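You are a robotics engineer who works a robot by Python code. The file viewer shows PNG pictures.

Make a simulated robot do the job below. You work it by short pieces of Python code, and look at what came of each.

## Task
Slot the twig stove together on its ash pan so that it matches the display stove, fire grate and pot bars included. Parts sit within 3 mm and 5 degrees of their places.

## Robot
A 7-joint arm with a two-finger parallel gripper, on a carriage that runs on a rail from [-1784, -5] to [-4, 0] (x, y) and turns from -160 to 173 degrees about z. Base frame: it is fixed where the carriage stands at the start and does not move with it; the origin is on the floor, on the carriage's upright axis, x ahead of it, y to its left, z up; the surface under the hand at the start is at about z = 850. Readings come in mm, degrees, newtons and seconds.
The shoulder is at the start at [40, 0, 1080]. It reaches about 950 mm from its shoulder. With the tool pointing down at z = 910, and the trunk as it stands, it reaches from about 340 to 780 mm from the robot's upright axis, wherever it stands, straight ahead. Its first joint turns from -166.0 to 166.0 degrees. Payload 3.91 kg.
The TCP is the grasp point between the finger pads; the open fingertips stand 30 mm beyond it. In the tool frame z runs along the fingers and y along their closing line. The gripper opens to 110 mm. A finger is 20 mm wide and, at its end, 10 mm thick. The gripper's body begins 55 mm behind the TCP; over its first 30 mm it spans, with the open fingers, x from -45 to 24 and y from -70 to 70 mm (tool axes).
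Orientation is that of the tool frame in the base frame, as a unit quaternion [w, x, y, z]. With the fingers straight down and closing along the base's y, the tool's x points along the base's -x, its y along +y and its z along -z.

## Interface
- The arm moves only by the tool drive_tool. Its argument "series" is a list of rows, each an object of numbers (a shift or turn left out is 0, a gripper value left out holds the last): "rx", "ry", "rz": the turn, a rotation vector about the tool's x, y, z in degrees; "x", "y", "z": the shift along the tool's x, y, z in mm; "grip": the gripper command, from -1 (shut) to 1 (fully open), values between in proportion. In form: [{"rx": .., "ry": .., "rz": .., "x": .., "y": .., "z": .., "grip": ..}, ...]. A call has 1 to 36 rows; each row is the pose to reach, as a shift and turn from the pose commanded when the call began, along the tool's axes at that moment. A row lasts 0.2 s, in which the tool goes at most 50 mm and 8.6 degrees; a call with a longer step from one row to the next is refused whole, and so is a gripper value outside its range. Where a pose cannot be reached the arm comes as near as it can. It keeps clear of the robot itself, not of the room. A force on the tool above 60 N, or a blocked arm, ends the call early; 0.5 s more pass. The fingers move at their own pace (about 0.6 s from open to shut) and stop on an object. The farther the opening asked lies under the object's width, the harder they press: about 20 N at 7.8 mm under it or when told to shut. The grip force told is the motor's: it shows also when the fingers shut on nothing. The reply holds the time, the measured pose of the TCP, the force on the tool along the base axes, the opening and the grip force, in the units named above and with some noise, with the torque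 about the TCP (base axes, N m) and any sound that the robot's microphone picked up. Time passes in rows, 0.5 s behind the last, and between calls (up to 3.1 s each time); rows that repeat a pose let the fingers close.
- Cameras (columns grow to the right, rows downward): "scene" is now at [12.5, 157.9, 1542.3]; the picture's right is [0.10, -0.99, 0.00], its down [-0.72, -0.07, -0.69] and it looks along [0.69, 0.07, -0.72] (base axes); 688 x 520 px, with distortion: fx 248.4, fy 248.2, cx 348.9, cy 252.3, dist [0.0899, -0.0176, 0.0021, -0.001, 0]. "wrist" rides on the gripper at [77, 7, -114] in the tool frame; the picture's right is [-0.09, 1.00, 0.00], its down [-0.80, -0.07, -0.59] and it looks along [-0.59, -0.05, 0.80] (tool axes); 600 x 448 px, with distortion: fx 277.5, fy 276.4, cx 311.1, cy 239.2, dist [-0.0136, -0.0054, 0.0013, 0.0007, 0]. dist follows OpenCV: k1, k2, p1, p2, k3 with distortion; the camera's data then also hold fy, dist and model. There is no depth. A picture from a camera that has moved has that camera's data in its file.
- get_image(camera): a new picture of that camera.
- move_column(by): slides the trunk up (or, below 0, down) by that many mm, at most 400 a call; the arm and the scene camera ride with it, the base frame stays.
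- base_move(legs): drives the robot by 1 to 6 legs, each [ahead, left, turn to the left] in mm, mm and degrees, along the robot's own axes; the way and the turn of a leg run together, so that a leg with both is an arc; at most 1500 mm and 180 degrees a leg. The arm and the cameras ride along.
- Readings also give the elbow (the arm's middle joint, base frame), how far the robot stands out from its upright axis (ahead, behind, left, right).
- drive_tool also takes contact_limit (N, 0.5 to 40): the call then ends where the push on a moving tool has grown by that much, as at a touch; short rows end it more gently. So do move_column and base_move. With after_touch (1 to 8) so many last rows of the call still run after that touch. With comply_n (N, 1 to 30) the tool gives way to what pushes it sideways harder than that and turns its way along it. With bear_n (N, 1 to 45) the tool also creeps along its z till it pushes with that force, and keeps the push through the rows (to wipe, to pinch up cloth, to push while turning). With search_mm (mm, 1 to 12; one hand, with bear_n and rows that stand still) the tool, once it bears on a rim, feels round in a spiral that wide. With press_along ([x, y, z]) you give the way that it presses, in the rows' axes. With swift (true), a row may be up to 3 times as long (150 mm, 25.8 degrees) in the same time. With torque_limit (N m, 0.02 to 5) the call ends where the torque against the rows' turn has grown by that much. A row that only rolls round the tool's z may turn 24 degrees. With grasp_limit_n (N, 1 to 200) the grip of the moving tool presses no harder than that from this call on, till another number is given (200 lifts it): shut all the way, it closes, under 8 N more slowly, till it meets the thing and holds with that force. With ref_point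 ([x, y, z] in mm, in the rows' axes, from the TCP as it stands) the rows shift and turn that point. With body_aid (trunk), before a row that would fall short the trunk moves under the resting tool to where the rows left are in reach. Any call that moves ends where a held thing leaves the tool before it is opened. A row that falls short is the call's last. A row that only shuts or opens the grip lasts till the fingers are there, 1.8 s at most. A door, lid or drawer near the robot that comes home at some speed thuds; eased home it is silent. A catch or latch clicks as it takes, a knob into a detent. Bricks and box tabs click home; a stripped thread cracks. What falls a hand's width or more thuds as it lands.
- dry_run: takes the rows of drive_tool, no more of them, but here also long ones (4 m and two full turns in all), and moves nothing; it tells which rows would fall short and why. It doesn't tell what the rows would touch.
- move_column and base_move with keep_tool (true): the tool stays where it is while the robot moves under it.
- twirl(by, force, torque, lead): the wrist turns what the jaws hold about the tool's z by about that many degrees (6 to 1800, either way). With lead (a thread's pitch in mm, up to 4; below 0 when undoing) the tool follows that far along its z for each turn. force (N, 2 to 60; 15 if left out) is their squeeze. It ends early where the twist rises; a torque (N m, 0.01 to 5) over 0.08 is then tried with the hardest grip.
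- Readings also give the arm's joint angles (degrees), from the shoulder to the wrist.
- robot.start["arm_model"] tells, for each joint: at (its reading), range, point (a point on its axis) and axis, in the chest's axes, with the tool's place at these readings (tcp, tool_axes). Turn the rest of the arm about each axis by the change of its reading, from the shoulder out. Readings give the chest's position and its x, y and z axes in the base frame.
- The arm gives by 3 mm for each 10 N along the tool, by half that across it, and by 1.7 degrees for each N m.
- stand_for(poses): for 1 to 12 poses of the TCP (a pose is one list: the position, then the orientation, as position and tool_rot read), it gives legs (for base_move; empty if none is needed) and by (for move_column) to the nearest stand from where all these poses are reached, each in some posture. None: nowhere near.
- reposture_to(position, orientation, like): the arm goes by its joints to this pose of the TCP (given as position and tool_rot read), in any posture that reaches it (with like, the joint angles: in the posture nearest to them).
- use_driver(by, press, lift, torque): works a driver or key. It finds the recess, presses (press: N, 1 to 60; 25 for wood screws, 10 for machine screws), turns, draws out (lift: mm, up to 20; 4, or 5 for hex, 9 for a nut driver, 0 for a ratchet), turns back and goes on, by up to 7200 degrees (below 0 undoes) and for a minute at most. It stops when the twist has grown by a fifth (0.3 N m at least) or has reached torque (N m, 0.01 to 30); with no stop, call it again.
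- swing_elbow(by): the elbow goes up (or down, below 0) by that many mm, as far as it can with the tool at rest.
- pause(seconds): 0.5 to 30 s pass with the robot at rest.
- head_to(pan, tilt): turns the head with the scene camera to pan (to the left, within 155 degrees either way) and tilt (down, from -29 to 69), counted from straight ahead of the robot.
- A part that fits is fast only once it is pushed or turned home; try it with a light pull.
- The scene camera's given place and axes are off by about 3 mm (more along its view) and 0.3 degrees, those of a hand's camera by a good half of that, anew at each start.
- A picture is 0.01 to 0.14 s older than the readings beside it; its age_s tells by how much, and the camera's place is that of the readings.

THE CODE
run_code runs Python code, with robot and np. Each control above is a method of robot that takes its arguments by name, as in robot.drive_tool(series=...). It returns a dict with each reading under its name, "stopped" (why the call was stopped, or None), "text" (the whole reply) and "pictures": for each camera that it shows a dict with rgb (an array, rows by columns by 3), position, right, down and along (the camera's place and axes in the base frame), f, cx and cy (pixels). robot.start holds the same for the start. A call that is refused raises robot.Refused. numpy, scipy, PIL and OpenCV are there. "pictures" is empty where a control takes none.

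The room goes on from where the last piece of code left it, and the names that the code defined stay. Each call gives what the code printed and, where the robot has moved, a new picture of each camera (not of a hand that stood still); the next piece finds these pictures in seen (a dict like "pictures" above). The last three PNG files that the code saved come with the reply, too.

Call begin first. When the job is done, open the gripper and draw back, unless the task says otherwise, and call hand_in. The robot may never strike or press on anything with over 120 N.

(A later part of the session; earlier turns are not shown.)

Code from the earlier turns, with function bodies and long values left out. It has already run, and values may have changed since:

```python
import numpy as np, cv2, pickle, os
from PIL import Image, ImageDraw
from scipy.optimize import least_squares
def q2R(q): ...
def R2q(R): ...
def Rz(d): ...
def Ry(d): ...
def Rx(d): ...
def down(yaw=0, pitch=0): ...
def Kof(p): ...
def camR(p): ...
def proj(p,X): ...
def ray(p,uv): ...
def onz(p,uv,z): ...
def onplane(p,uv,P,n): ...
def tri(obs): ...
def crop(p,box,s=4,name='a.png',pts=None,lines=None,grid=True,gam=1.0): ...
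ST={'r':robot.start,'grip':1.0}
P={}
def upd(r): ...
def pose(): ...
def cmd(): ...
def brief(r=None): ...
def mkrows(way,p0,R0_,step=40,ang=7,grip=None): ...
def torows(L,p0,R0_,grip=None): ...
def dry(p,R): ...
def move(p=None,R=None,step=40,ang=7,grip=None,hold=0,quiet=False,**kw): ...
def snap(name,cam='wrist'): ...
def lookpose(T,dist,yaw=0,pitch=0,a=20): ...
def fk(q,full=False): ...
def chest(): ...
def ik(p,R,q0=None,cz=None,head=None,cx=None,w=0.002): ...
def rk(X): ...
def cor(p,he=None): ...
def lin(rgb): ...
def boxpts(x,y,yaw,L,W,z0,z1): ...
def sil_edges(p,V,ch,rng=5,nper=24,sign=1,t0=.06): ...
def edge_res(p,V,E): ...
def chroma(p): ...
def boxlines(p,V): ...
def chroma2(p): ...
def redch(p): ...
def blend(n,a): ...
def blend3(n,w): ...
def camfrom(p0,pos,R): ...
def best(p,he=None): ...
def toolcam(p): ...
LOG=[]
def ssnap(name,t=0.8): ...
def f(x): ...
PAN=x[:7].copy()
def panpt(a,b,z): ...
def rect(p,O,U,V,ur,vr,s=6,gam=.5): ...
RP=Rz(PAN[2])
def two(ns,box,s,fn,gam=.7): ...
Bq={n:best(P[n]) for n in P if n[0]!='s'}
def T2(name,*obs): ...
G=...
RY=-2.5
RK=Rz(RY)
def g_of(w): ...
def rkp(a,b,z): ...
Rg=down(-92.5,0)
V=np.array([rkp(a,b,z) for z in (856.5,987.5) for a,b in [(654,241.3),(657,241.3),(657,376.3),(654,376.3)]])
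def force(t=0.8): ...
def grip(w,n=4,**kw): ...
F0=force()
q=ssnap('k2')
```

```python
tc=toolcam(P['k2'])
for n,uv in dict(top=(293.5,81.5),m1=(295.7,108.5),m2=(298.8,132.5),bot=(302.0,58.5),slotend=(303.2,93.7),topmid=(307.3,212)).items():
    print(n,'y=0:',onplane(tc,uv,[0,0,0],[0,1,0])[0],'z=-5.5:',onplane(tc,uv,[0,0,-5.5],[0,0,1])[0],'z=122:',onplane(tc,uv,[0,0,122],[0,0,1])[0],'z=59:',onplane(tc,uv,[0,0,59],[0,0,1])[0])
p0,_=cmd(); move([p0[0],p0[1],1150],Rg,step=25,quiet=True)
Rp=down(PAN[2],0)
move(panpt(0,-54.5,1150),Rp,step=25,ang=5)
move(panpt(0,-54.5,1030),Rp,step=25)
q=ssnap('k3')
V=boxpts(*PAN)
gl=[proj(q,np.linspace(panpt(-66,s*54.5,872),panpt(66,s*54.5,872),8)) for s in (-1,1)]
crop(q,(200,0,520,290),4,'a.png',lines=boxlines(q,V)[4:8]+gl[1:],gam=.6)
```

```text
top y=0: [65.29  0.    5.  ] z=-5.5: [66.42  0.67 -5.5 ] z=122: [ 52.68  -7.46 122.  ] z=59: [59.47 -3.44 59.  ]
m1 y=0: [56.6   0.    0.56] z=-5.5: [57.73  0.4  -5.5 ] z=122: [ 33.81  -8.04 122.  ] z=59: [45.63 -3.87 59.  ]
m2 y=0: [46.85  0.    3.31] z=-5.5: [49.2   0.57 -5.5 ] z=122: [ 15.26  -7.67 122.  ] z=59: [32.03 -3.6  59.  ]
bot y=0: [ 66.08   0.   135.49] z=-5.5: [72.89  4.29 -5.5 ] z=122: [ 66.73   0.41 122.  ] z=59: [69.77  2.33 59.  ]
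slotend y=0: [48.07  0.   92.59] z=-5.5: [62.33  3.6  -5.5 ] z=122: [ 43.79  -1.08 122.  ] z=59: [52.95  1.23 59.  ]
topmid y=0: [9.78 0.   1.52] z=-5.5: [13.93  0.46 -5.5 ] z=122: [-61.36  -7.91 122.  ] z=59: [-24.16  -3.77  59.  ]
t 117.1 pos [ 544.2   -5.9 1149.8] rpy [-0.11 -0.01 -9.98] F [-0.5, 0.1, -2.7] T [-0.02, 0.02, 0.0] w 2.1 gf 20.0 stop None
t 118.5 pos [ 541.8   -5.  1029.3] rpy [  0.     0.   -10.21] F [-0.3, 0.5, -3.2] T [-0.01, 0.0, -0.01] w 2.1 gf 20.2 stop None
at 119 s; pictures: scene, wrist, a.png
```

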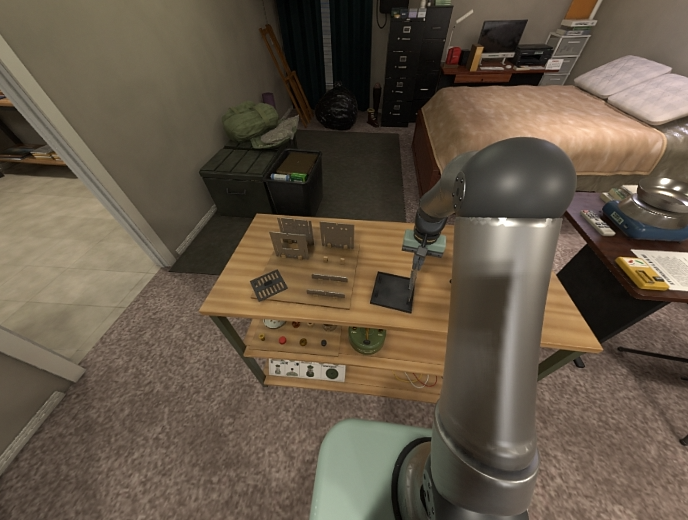

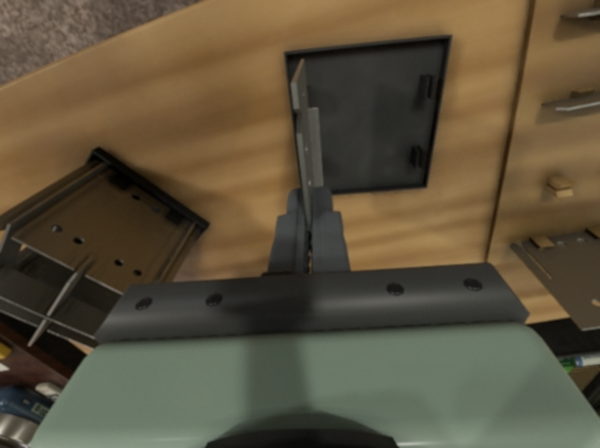

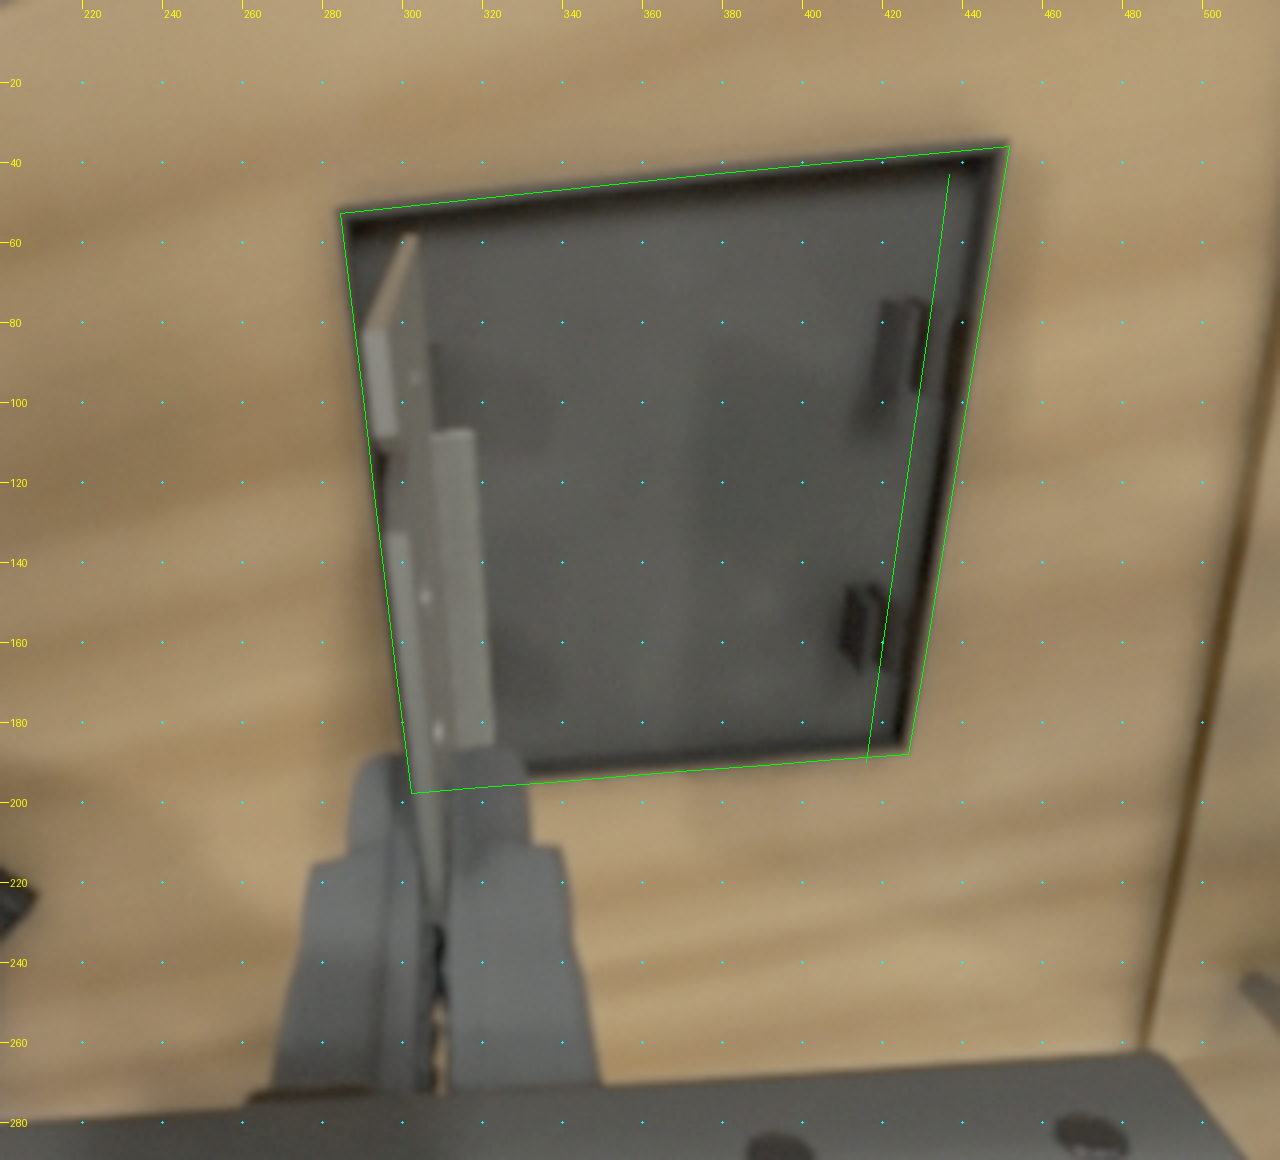

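```python
def fitpan(q,mask=None,it=2,x0=None,show=True):
    ch=redch(q); x=np.array(PAN[:3] if x0 is None else x0,float)
    for k in range(it):
        V=boxpts(*x,*PAN[3:]); E=sil_edges(q,V,ch,rng=4.5 if k==0 else 3)
        E=[e for e in E if (mask is None or mask(e[3])) and e[5]>0.8]
        s=least_squares(lambda y:np.r_[edge_res(q,boxpts(*y,*PAN[3:]),E)-0.18,(y-x)*.05],x,loss='soft_l1',f_scale=.3); x=s.x
    if show: print('pan fit',x,'n',len(E),'med',np.median(abs(s.fun)).round(2))
    return x,E
def inpan(X,x=None):
    x=PAN[:3] if x is None else x
    return (np.array(X)-[x[0],x[1],0])@Rz(x[2])
def tool2base(q,Xt):
    tc=toolcam(q); Xc=(np.array(Xt,float)-tc['position'])@camR(tc).T
    return Xc@camR(q)+q['position']
mk=lambda uv: uv[1]<255 and not(262<uv[0]<352 and uv[1]>180)
xp,E=fitpan(q,mk)
WB=np.array([[66.3,.45,125.7],[-67.7,.45,125.7],[-.7,.45,125.7]])
print(inpan(tool2base(q,WB),xp))
move(panpt(0,-54.5,1001),Rp,step=10)
q=ssnap('k4'); xp,E=fitpan(q,mk); print(inpan(tool2base(q,WB),xp))
crop(q,(200,0,520,290),4,'a.png',pts=[e[3] for e in E],gam=.6)
```

```text
pan fit [549.95  47.65  -9.99] n 83 med 0.3
[[-64.79 -53.15 904.27]
 [ 69.21 -53.35 904.33]
 [  2.21 -53.25 904.3 ]]
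t 120.3 pos [ 542.1   -5.3 1000.6] rpy [  0.    0.  -10.1] F [-0.1, 0.0, -3.6] T [0.02, 0.0, 0.0] w 2.1 gf 20.1 stop None
pan fit [550.29  47.48  -9.89] n 82 med 0.17
[[-65.58 -53.46 875.42]
 [ 68.42 -53.9  875.43]
 [  1.42 -53.68 875.42]]
at 121 s; pictures: scene, wrist, a.png
```

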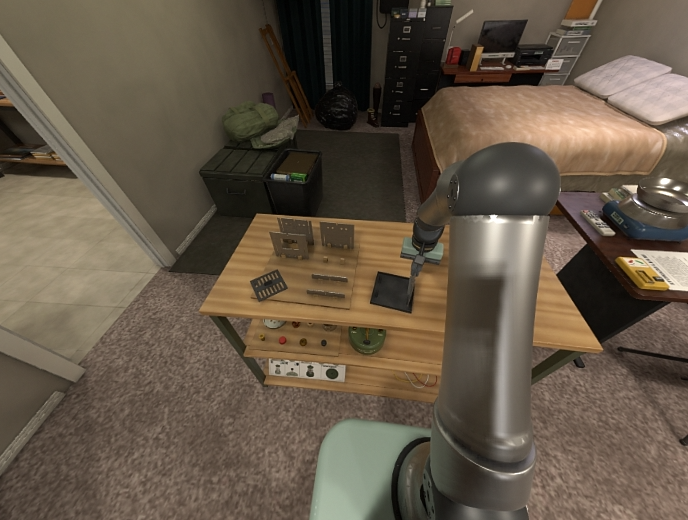

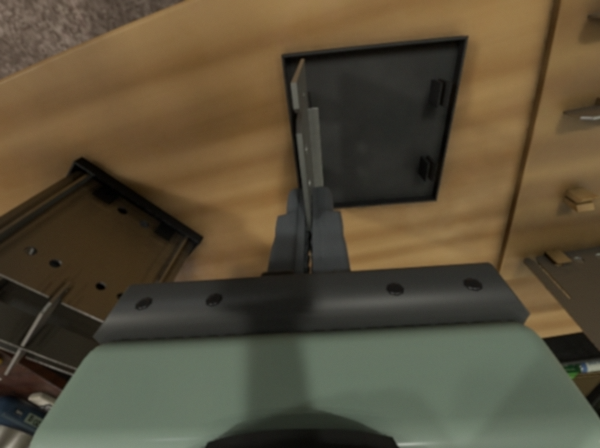

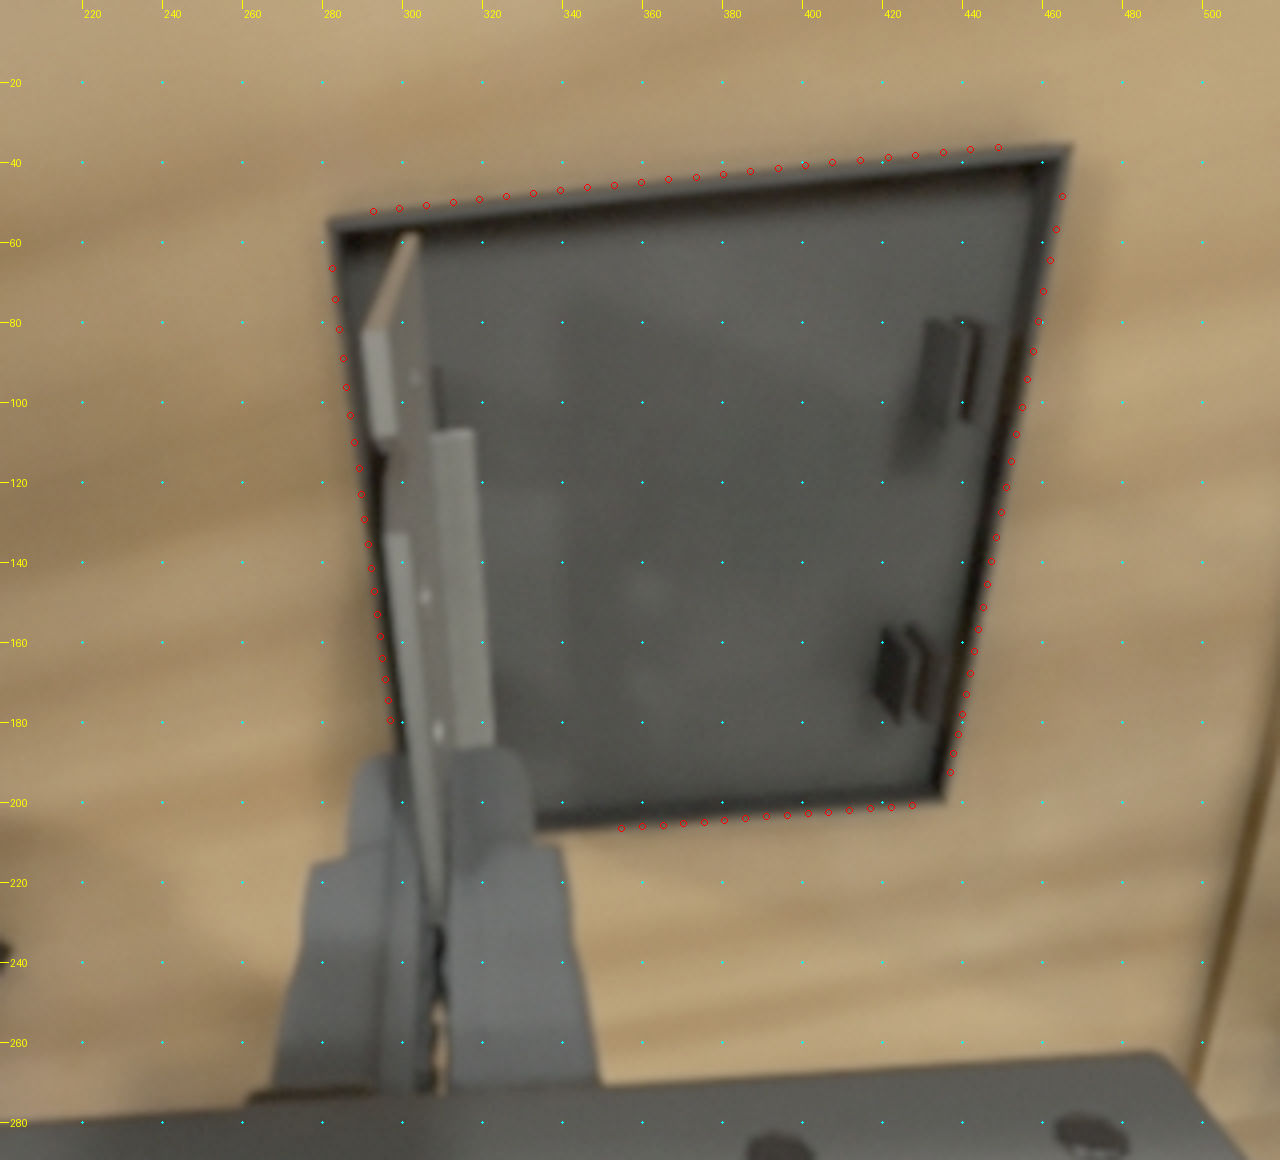

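```python
def descend(ztarget,F0,step=2.5,fmax=5,lat=6,t=0.5):
    while True:
        p0,R_=cmd()
        if p0[2]<=ztarget+1e-6: return True
        z=max(p0[2]-step,ztarget)
        r=move([p0[0],p0[1],z],R_,quiet=True)
        F=force(t)-F0; Fp=F@Rz(PAN[2]); Tp=np.array(ST['r']['torque'])@Rz(PAN[2])
        print(round(z,1),'meas',inpan(pose()[0]),'F(uvz)',Fp,'T',Tp,'w',ST['r']['gripper_width'], [l for l in (r['text']+ST['r']['text']).split('\n') if 'sound' in l or 'heard' in l])
        if r['stopped'] or F[2]>fmax or np.hypot(F[0],F[1])>lat: return False
move(panpt(-1.5,-55.3,1001),Rp,quiet=True)
Fw=force(1.0); print(Fw)
descend(979,Fw,fmax=3.5)
```

```text
[ 0.19 -0.11 -2.49]
998.5 meas [ -0.28 -55.32 999.1 ] F(uvz) [-0.02 -0.03 -0.01] T [-0.01 -0.02  0.  ] w 2.1 []
996.0 meas [ -1.58 -55.44 995.7 ] F(uvz) [-0.02  0.17  0.39] T [-0.02  0.01  0.04] w 2.1 []
993.5 meas [ -0.06 -54.26 993.9 ] F(uvz) [-0.74 -0.51 -0.16] T [-0.02 -0.01  0.01] w 2.1 []
991.0 meas [ -0.17 -53.67 991.  ] F(uvz) [-0.08 -0.03 -0.12] T [-0.02  0.03  0.03] w 2.1 []
988.5 meas [ -0.21 -54.59 989.1 ] F(uvz) [-0.09 -0.3  -0.04] T [-0.02 -0.01  0.01] w 2.1 []
986.0 meas [  0.06 -54.95 987.  ] F(uvz) [-0.31 -0.21  0.2 ] T [ 0.03  0.02 -0.02] w 2.1 []
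983.5 meas [ -0.13 -56.2  983.5 ] F(uvz) [ 0.01  0.44 -0.17] T [-0.    0.02  0.03] w 2.1 []
981.0 meas [  0.19 -55.13 981.2 ] F(uvz) [-0.17  0.12 -0.24] T [0.02 0.02 0.03] w 2.1 []
979 meas [  0.01 -54.66 978.7 ] F(uvz) [-0.64 -0.38 -0.19] T [ 0.   -0.01  0.01] w 2.1 []
at 132 s; pictures: scene, wrist
```

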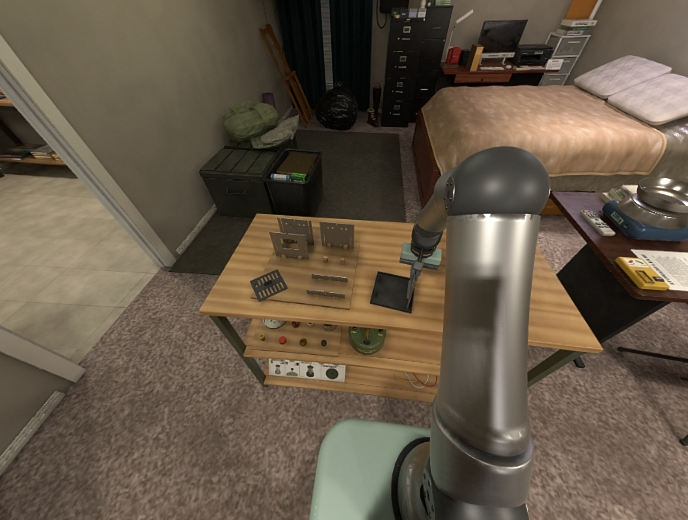

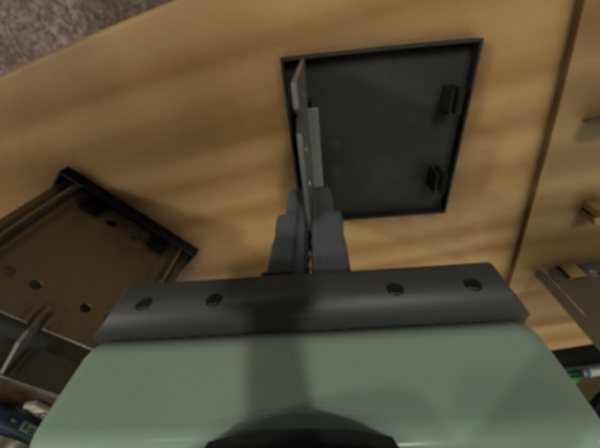

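```python
for dv in (2.0,-2.0,0):
    move(panpt(-1.5,-55.3+dv,979),Rp,quiet=True); F=force(1.0)-Fw; print(dv,F@RP,np.array(ST['r']['torque'])@RP)
descend(974,Fw,step=1,fmax=3.5)
```

```text
2.0 [-0.17 -1.45 -0.14] [-0.17 -0.04  0.  ]
-2.0 [-0.26  1.98  0.  ] [0.21 0.01 0.  ]
0 [-0.22  0.29 -0.08] [-0.05 -0.02  0.01]
978.0 meas [ -0.53 -55.66 978.  ] F(uvz) [-0.03  0.12 -0.02] T [-0.01  0.02  0.01] w 2.1 []
977.0 meas [ -1.22 -55.18 977.5 ] F(uvz) [-0.11  0.35 -0.51] T [ 0.02  0.   -0.01] w 2.1 []
976.0 meas [ -0.71 -54.07 977.1 ] F(uvz) [ 0.41  0.17 -0.13] T [ 0.02 -0.01 -0.05] w 2.1 []
975.0 meas [ -0.71 -54.07 976.8 ] F(uvz) [-0.07  0.72  1.26] T [-0.03 -0.02 -0.01] w 2.1 []
974 meas [ -0.66 -53.76 976.8 ] F(uvz) [-0.6  -0.46  5.34] T [-0.09  0.03  0.  ] w 2.1 []
at 141 s; pictures: scene, wrist
```

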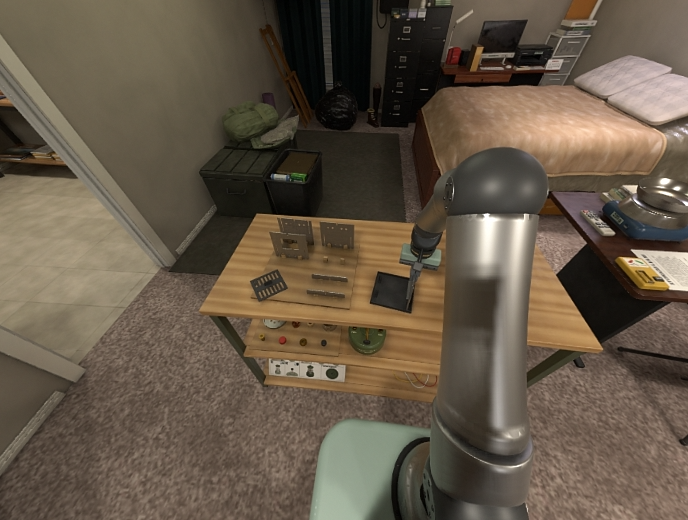

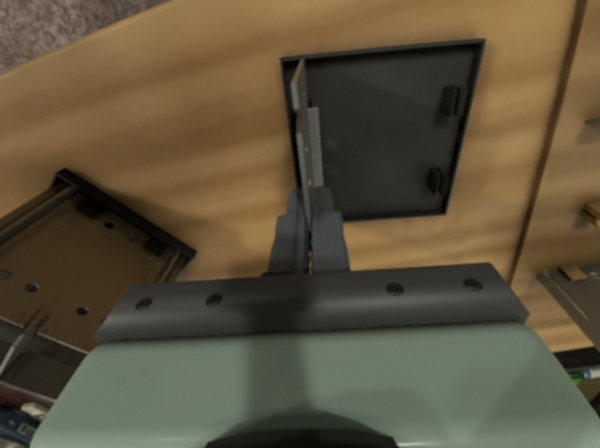

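```python
move(panpt(-1.5,-55.3,974.7),Rp,quiet=True); print(force()-Fw)
grip(8); grip(30)
move(panpt(-1.5,-55.3,1045),Rp,step=15)
move(panpt(0,0,1060),Rp,grip=1,quiet=True)
q=ssnap('k5'); xp,E=fitpan(q,lambda uv: uv[0]>280 and uv[1]<255)
def walllines(q,x,u,v,along,lean=0,H=131,zb=851.2):
    L=[]
    Rr=Rz(x[2]); O=np.array([x[0],x[1],0])
    d=np.array([1,0,0.]) if along=='u' else np.array([0,1,0.]); n=np.array([0,1,0.]) if along=='u' else np.array([1,0,0.])
    c=np.array([u,v,zb]); pts=[c-67*d,c-67*d+[0,0,H]+lean*n,c+67*d+[0,0,H]+lean*n,c+67*d]
    return [proj(q,np.linspace(O+Rr@pts[i],O+Rr@pts[i+1],8)) for i in range(3)]
crop(q,(130,0,450,290),4,'a.png',lines=walllines(q,xp,0,-54.5,'u'),gam=.6)
```

```text
[-0.67 -0.19  4.99]
t 144.2 pos [541.2  -4.5 976.8] rpy [ -0.01   0.11 -10.1 ] F [0.0, -0.1, -0.4] T [-0.02, -0.01, 0.03] w 7.7 gf 0.0 stop None
   > mean force: [-0.03, -0.12, -0.38]
t 145.6 pos [541.2  -4.5 976.8] rpy [ -0.01   0.11 -10.1 ] F [-0.6, -0.6, -0.4] T [0.0, 0.03, 0.0] w 29.5 gf 0.1 stop None
   > mean force: [-0.06, 0.1, -0.08]
t 147.1 pos [ 541.7   -4.9 1045.5] rpy [ -0.01   0.11 -10.1 ] F [0.2, 0.0, -0.5] T [0.01, -0.02, 0.02] w 29.5 gf 0.1 stop None
pan fit [551.38  48.96 -10.09] n 60 med 0.14
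at 149 s; pictures: scene, wrist, a.png
```

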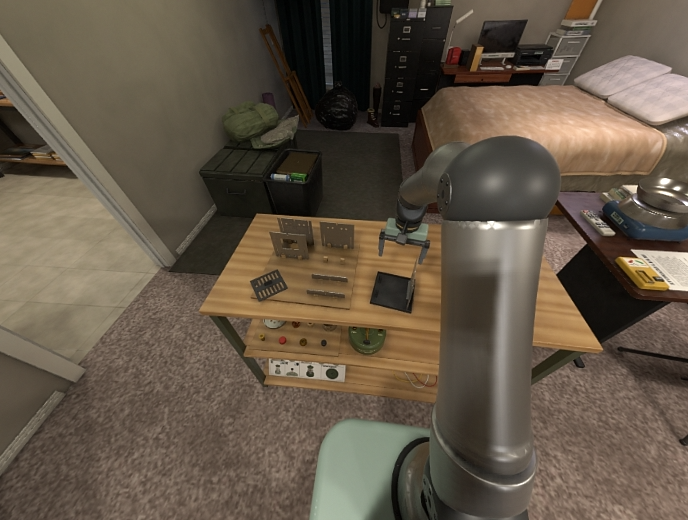

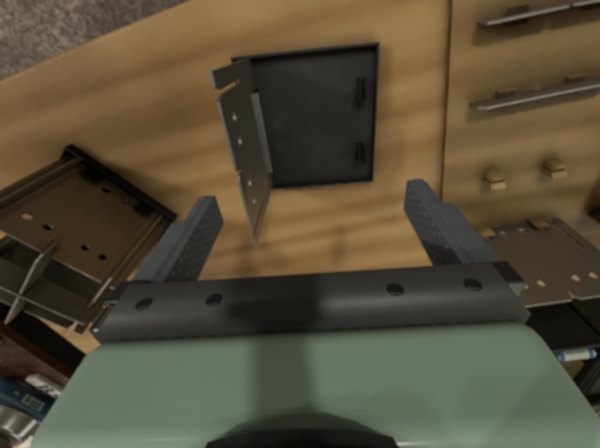

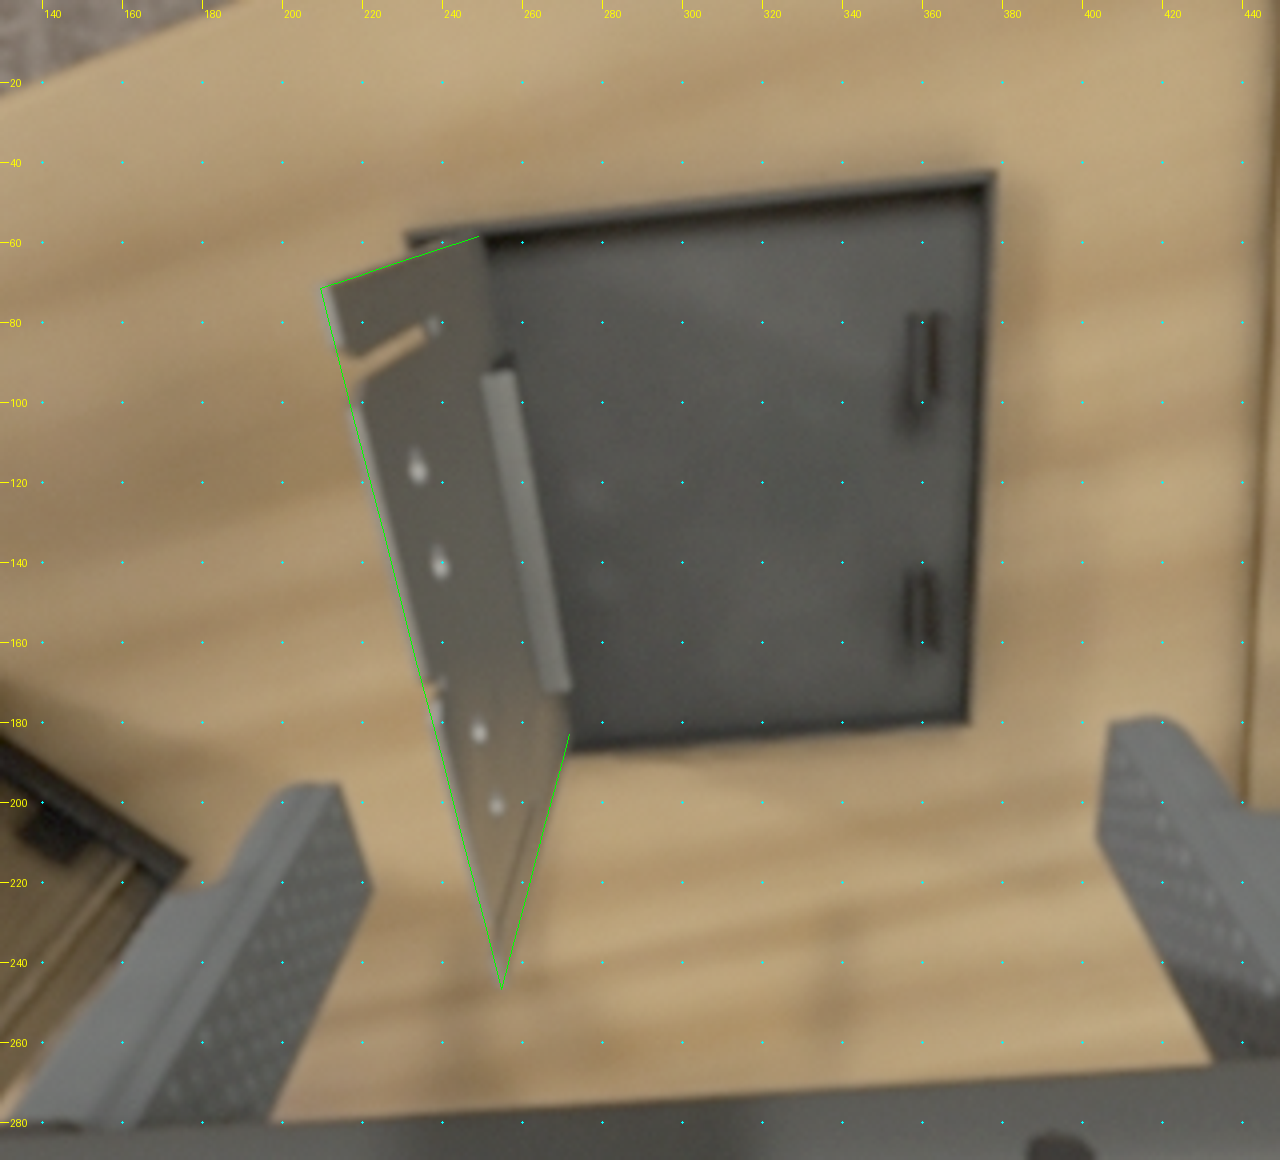

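```python
def Rtilt(phi,yaw=-92.5): return down(yaw,phi)
print(Rtilt(30)[:,2],Rtilt(30)[:,0])
for nm,pp,R in [('back',rkp(735,303,982),Rtilt(30)),('back up',rkp(735,303,1012),Rtilt(30)),('back pre',rkp(735,275,1030),Rtilt(30)),('back hi',rkp(735,303,1135),Rtilt(30))]:
    print(nm,ik(pp,R),dry(pp,R)[:120])
for phi in (60,65,70,80):
  for cz in (1139,1080):
    for dz in (0,28):
        pp=rkp(739,418,972+dz); R=Rtilt(phi); print(phi,cz,dz,ik(pp,R,cz=cz,q0=[-15,70,0,30,-60,70,60]))
```

```text
[ 0.02  0.5  -0.87] [0.04 0.87 0.5 ]
back (array([-13.35,  69.83,   0.29,  38.46,  31.39,  66.23,  94.4 ]), 0.0, array([ 399.17,   85.69, 1236.61]), array([ 743.06,  168.23, 1159.52])) every row is in reach
back up (array([-13.4 ,  67.91,   0.16,  37.53,  30.92,  68.69,  95.97]), 0.0, array([ 395.82,   85.1 , 1248.91]), array([ 743.06,  168.23, 1189.52])) every row is in reach
back pre (array([-11.46,  64.65,  -0.49,  41.22,  31.72,  69.5 ,  93.64]), 0.0, array([ 391.98,   71.26, 1269.58]), array([ 741.84,  140.26, 1207.52])) every row is in reach
back hi (array([-12.88,  69.15,   4.17,  15.48,  24.8 ,  86.56, 107.01]), 0.0, array([ 398.12,   84.97, 1241.07]), array([ 743.05,  168.23, 1312.52])) every row is in reach
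60 1139 0 (array([-8.19, 89.84, 57.6 , 19.79,  2.2 , 61.06, 94.78]), 0.0, array([ 411.1 ,   85.84, 1119.79]), array([ 748.8 ,  207.99, 1074.48]))
60 1139 28 (array([-6.87, 86.65, 57.  , 23.22,  2.64, 60.39, 96.58]), 0.0, array([ 413.5 ,   77.1 , 1140.63]), array([ 748.8 ,  207.99, 1102.48]))
60 1080 0 (array([-6.42, 83.79, 56.52, 24.5 ,  2.98, 60.97, 98.63]), 0.0, array([ 413.59,   73.91, 1100.4 ]), array([ 748.8 ,  207.99, 1074.48]))
60 1080 28 (array([ -6.63,  81.65,  56.19,  24.05,   3.13,  62.34, 100.54]), 0.0, array([ 412.34,   75.08, 1114.35]), array([ 748.8 ,  207.99, 1102.48]))
65 1139 0 (array([-6.42, 91.06, 60.72, 21.84,  4.77, 59.69, 91.04]), 0.0, array([ 413.  ,   75.31, 1113.46]), array([ 748.44,  199.74, 1058.62]))
65 1139 28 (array([-4.94, 87.89, 60.21, 25.54,  5.13, 58.7 , 92.87]), 0.0, array([ 415.67,   65.54, 1134.23]), array([ 748.44,  199.74, 1086.62]))
65 1080 0 (array([-4.24, 84.88, 59.74, 27.4 ,  5.49, 58.79, 94.97]), 0.0, array([ 416.2 ,   60.76, 1094.91]), array([ 748.44,  199.74, 1058.62]))
65 1080 28 (array([-4.16, 82.5 , 59.36, 27.71,  5.77, 59.59, 96.94]), 0.0, array([ 415.38,   60.04, 1110.48]), array([ 748.44,  199.74, 1086.62]))
70 1139 0 (array([-5.52, 92.86, 63.93, 22.04,  7.2 , 59.59, 87.32]), 0.0, array([ 413.15,   70.3 , 1103.44]), array([ 748.14,  192.91, 1042.09]))
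70 1139 28 (array([-3.67, 89.65, 63.52, 26.47,  7.45, 58.04, 89.13]), 0.0, array([ 416.63,   58.18, 1124.5 ]), array([ 748.14,  192.91, 1070.09]))
70 1080 0 (array([-2.67, 86.55, 63.12, 28.95,  7.77, 57.59, 91.26]), 0.0, array([ 417.83,   51.5 , 1085.8 ]), array([ 748.14,  192.91, 1042.09]))
70 1080 28 (array([-2.34, 84.02, 62.76, 29.86,  8.07, 57.9 , 93.27]), 0.0, array([ 417.52,   49.15, 1102.36]), array([ 748.14,  192.91, 1070.09]))
80 1139 0 (array([-7.24, 97.66, 70.17, 15.69, 12.13, 63.77, 80.72]), 0.0, array([ 406.9 ,   82.63, 1075.66]), array([ 747.74,  183.67, 1007.57]))
80 1139 28 (array([-3.09, 93.99, 69.88, 24.83, 12.13, 59.44, 81.93]), 0.0, array([ 415.19,   55.9 , 1099.58]), array([ 747.74,  183.67, 1035.57]))
80 1080 0 (array([-1.2 , 90.81, 69.73, 29.12, 12.2 , 57.63, 83.94]), 0.0, array([ 418.43,   43.48, 1061.55]), array([ 747.74,  183.67, 1007.57]))
80 1080 28 (array([-0.28, 88.16, 69.57, 31.25, 12.36, 56.9 , 85.92]), 0.0, array([ 419.52,   37.38, 1079.01]), array([ 747.74,  183.67, 1035.57]))
at 149 s; pictures: scene, wrist
```

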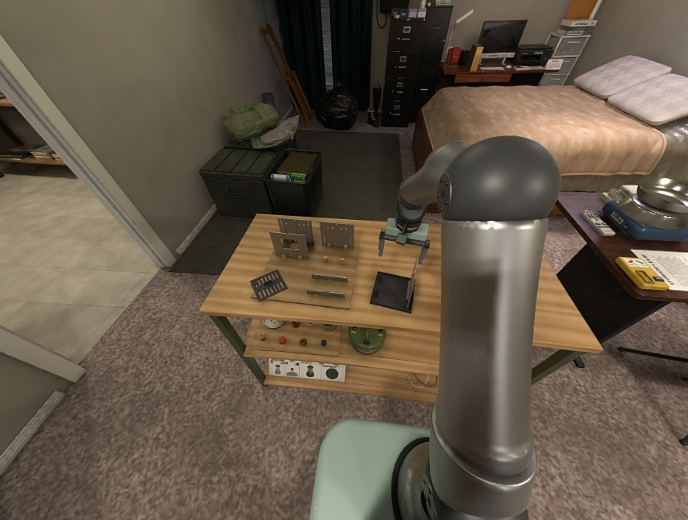

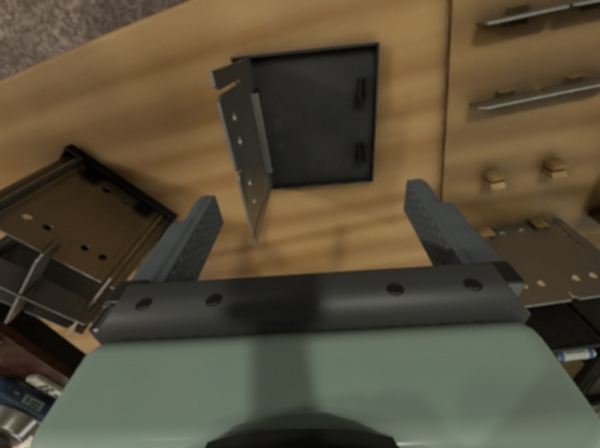

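```python
move(rkp(620,250,1075),down(-50,0),grip=g_of(36),quiet=True)
move(rkp(659,300,1040),Rtilt(0),quiet=True); q1=ssnap('k6')
Image.fromarray(rect(q1,rkp(650,308,873),RK[:,1],RK[:,0],(-80,80),(-20,20),8,.7)).save('a.png')
move(rkp(735,272,1040),Rtilt(30),quiet=True); q=ssnap('k7')
def rwall(q,xb,xt,s,zb=856.3,H=131):
    pts=[rkp(xb,s-67,zb),rkp(xt,s-67,zb+H),rkp(xt,s+67,zb+H),rkp(xb,s+67,zb)]
    return [proj(q,np.linspace(pts[i],pts[i+1],8)) for i in range(3)]
crop(q,(200,0,420,290),4,'b.png',lines=rwall(q,735.5,735.5,309)[1:2],gam=.7)
```

```text
at 156 s; pictures: scene, wrist, a.png, b.png
```

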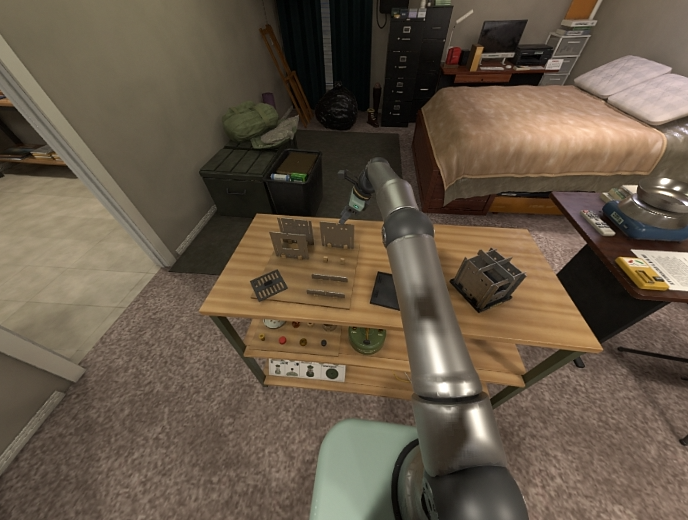

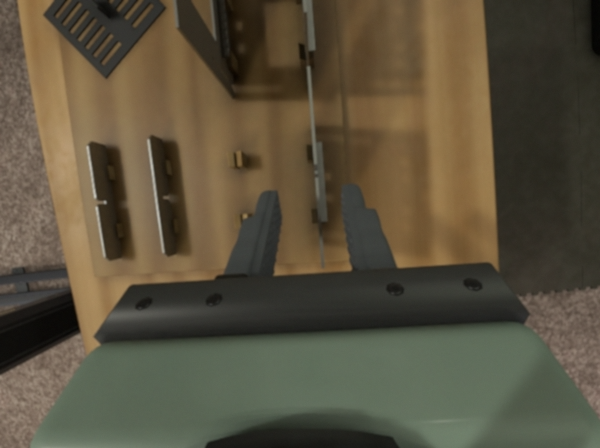

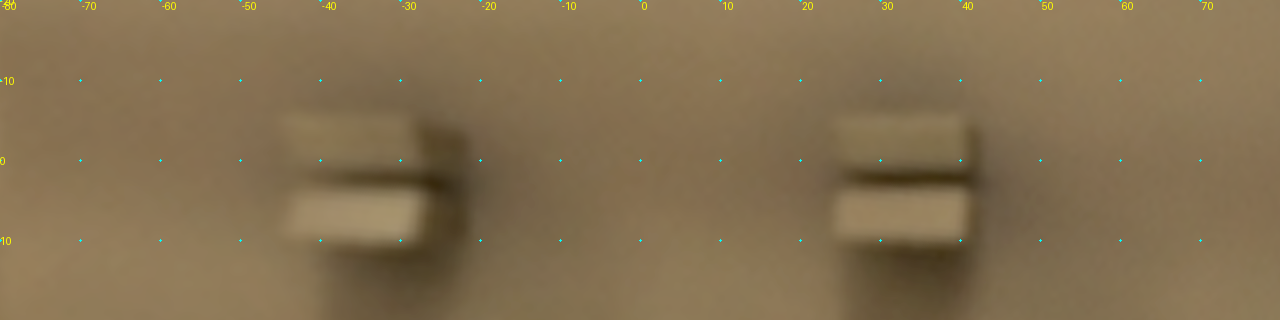

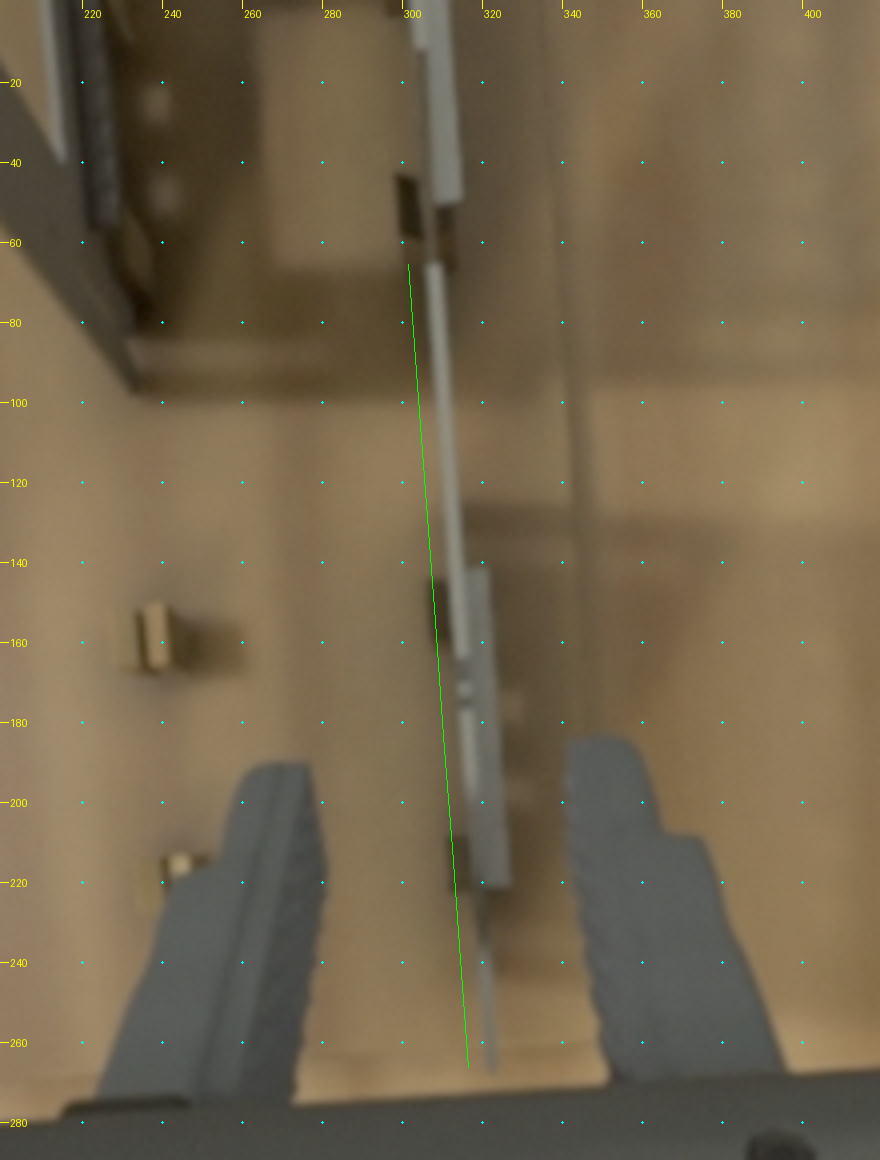

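```python
print(rk(onz(q,[(308,65.2),(315.6,171.5),(322.3,267.5)],987.3)))
print('s2 top',rk(onz(q,[(304.3,11.5)],987.3)))
print('s2 clips',rk(onz(q,[(298,43),(313,55)],873)),rk(onz(q,[(298,43),(313,55)],857)))
print('back clips',rk(onz(q,[(306,150),(311.5,215)],873)))
print('near clips',rk(onz(q,[(230,158),(241.5,158)],873)))
print('lip',rk(onz(q,[(316,142),(321.3,141.5),(327,221)],901)),'ledge',rk(onz(q,[(308,50),(315,50)],889.5)))
Image.fromarray(rect(q,rkp(737,390,873),RK[:,1],RK[:,0],(-160,100),(-20,20),5,.6)).save('a.png')
```

```text
[[739.62 375.82 987.3 ]
 [739.56 307.2  987.3 ]
 [739.38 240.93 987.3 ]]
s2 top [[739.74 409.18 987.3 ]]
s2 clips [[729.04 454.83 873.  ]
 [743.65 441.4  873.  ]] [[728.32 463.87 857.  ]
 [743.69 449.73 857.  ]]
back clips [[729.02 345.5  873.  ]
 [729.69 275.51 873.  ]]
near clips [[645.78 344.14 873.  ]
 [658.43 343.05 873.  ]]
lip [[740.54 346.47 901.  ]
 [745.68 346.5  901.  ]
 [745.85 269.04 901.  ]] ledge [[739.07 437.97 889.5 ]
 [745.9  437.29 889.5 ]]
at 156 s; pictures: a.png
```

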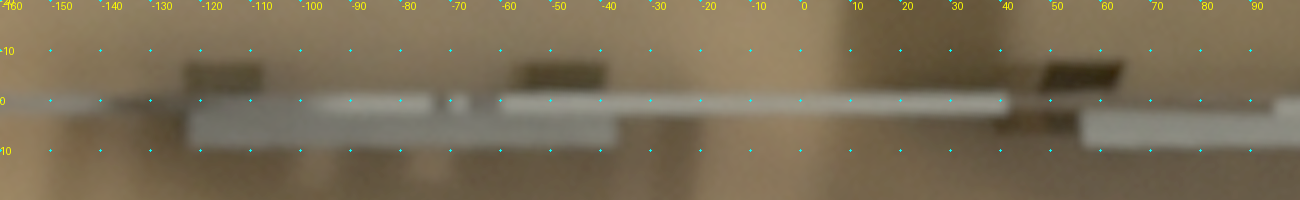

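```python
R30=Rtilt(30)
move(rkp(737.5,285,1013.5),R30,step=15,quiet=True)
move(rkp(737.5,302,984),R30,step=12,quiet=True)
F0=force(); print('F0',F0)
grip(12,quiet=True); move(rkp(736.7,302,984),R30,quiet=True); grip(0)
print((force()-F0)@RK)
for dz in (3,10,18,30):
    move(rkp(736.7,302,984+dz),R30,step=4,quiet=True); print(dz,(force()-F0)@RK,np.array(ST['r']['torque'])@RK,ST['r']['gripper_width'],rk(pose()[0]))
q=ssnap('k8')
crop(q,(200,0,420,290),4,'a.png',gam=.7)
```

```text
F0 [ 0.03 -0.06  0.  ]
t 161.4 pos [749.4 271.1 984. ] rpy [  0.02  30.02 -92.43] F [0.4, -0.3, 0.3] T [0.03, 0.0, 0.04] w 1.8 gf 19.5 stop None
   > mean force: [-0.16, 0.18, 0.68]
[-0.43  0.32  0.3 ]
3 [-0.04  0.04 -2.38] [-0.03  0.02  0.  ] 1.8 [737.18 303.04 985.6 ]
10 [-0.04  0.11 -2.69] [0.02 0.03 0.01] 1.8 [736.66 301.32 993.8 ]
18 [-0.22 -0.35 -2.66] [-0.03  0.03 -0.01] 1.8 [ 736.63  302.02 1001.7 ]
30 [-0.22 -0.03 -2.46] [-0.04 -0.02  0.  ] 1.8 [ 736.64  301.62 1012.5 ]
at 169 s; pictures: scene, wrist, a.png
```

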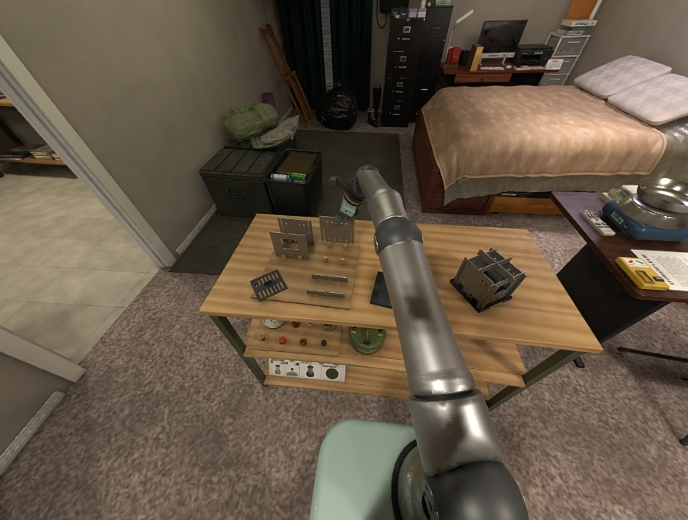

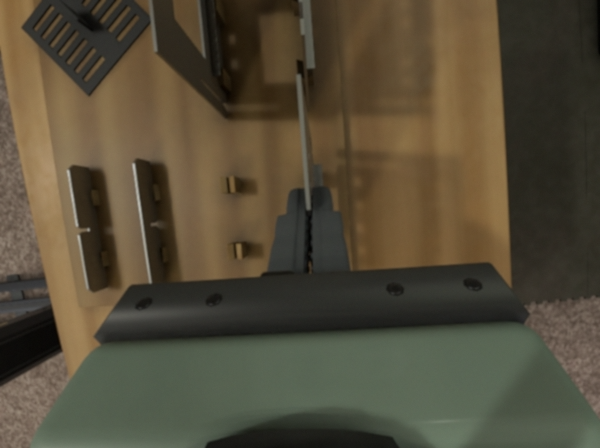

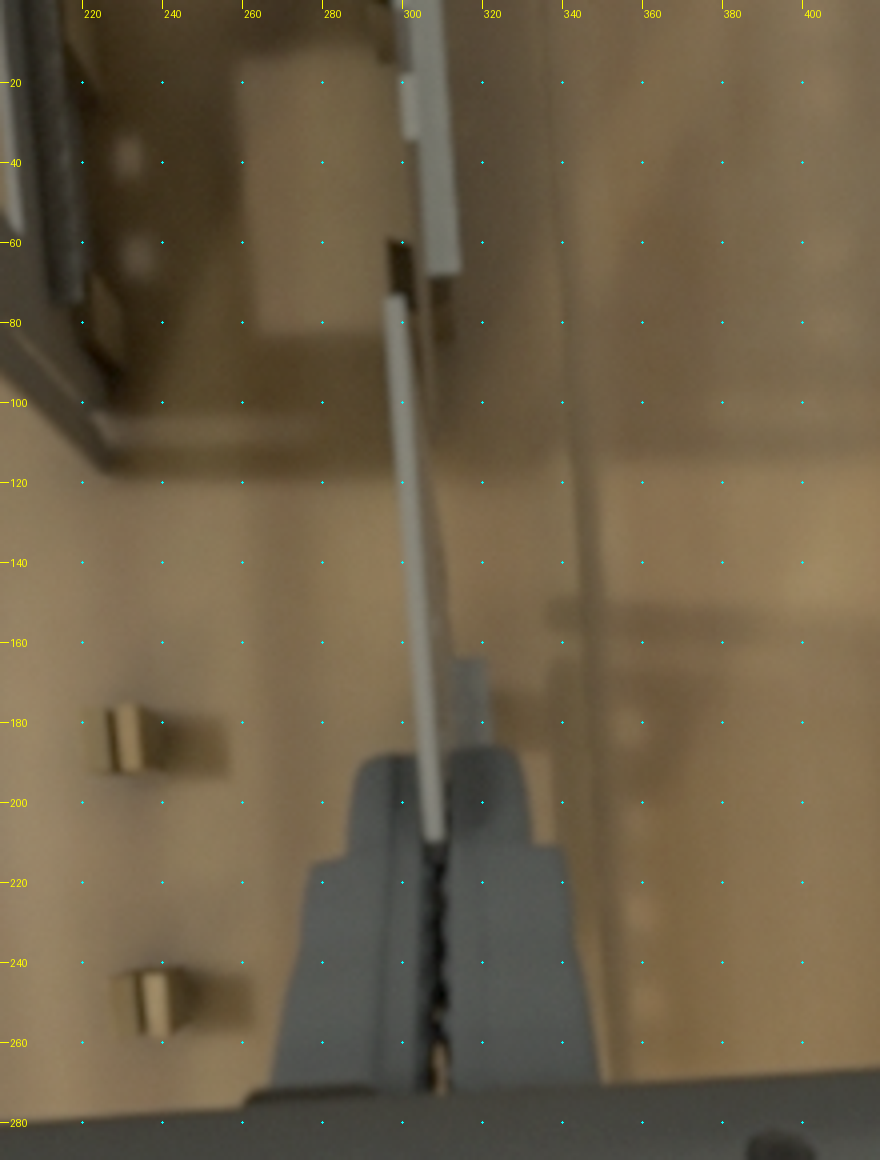

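```python
move(rkp(736.7,302,1020),R30,step=6,quiet=True)
move(rkp(652.1,302,1020),R30,step=15,quiet=True)
move(rkp(652.1,302,1008),R30,step=6,quiet=True)
Fw=force(1.0); print(Fw)
def descend(ztarget,F0,step=2.5,fmax=5,lat=6,t=0.6,Rf=None,conv=None):
    Rf=Rz(PAN[2]) if Rf is None else Rf; conv=conv or inpan
    while True:
        p0,R_=cmd()
        if p0[2]<=ztarget+1e-6: return True
        z=max(p0[2]-step,ztarget)
        r=move([p0[0],p0[1],z],R_,quiet=True)
        F=force(t)-F0; Fp=F@Rf; Tp=np.array(ST['r']['torque'])@Rf
        print(round(z,1),'meas',conv(pose()[0]),'F',Fp,'T',Tp,'w',ST['r']['gripper_width'], [l for l in (r['text']+ST['r']['text']).split('\n') if 'sound' in l or 'heard' in l])
        if r['stopped'] or F[2]>fmax or np.hypot(F[0],F[1])>lat: return False
ok=descend(986,Fw,fmax=3,Rf=RK,conv=rk)
if ok: descend(981,Fw,step=1,fmax=2.2,Rf=RK,conv=rk)
```

```text
[ 0.01 -0.12 -2.57]
1005.5 meas [ 652.74  302.26 1004.3 ] F [-0.26  0.39 -0.04] T [-0.05 -0.01  0.02] w 1.8 []
1003.0 meas [ 651.43  302.4  1002.3 ] F [ 0.23 -0.05 -0.32] T [-0.07  0.01 -0.02] w 1.8 []
1000.5 meas [652.26 301.64 999.1 ] F [ 0.03 -0.14  0.08] T [-0.03  0.01  0.01] w 1.8 []
998.0 meas [653.03 302.37 999.4 ] F [-0.08  0.08  0.56] T [-0.03 -0.01 -0.01] w 1.8 []
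995.5 meas [652.36 301.64 995.8 ] F [-0.13 -0.08  0.16] T [-0.06 -0.    0.01] w 1.8 []
993.0 meas [652.04 302.13 993.9 ] F [-0.51 -0.26 -0.14] T [-0.04  0.01  0.03] w 1.8 []
990.5 meas [652.75 301.96 989.3 ] F [-0.34  0.08  0.  ] T [-0.03  0.03  0.04] w 1.8 []
988.0 meas [652.63 302.36 987.  ] F [ 0.18 -0.08  0.11] T [-0.06  0.05 -0.01] w 1.8 []
986 meas [652.98 301.37 985.2 ] F [-0.02  0.19 -0.18] T [-0.03  0.05  0.03] w 1.8 []
985.0 meas [652.62 302.75 984.7 ] F [-0.25  0.3  -0.06] T [ 0.03  0.03 -0.03] w 1.8 []
984.0 meas [652.59 301.15 984.4 ] F [-0.48  0.5   0.94] T [-0.06  0.01 -0.01] w 1.8 []
983.0 meas [652.49 301.15 984.4 ] F [-0.48 -0.17  2.62] T [0.2  0.02 0.02] w 1.8 []
at 187 s; pictures: scene, wrist
```

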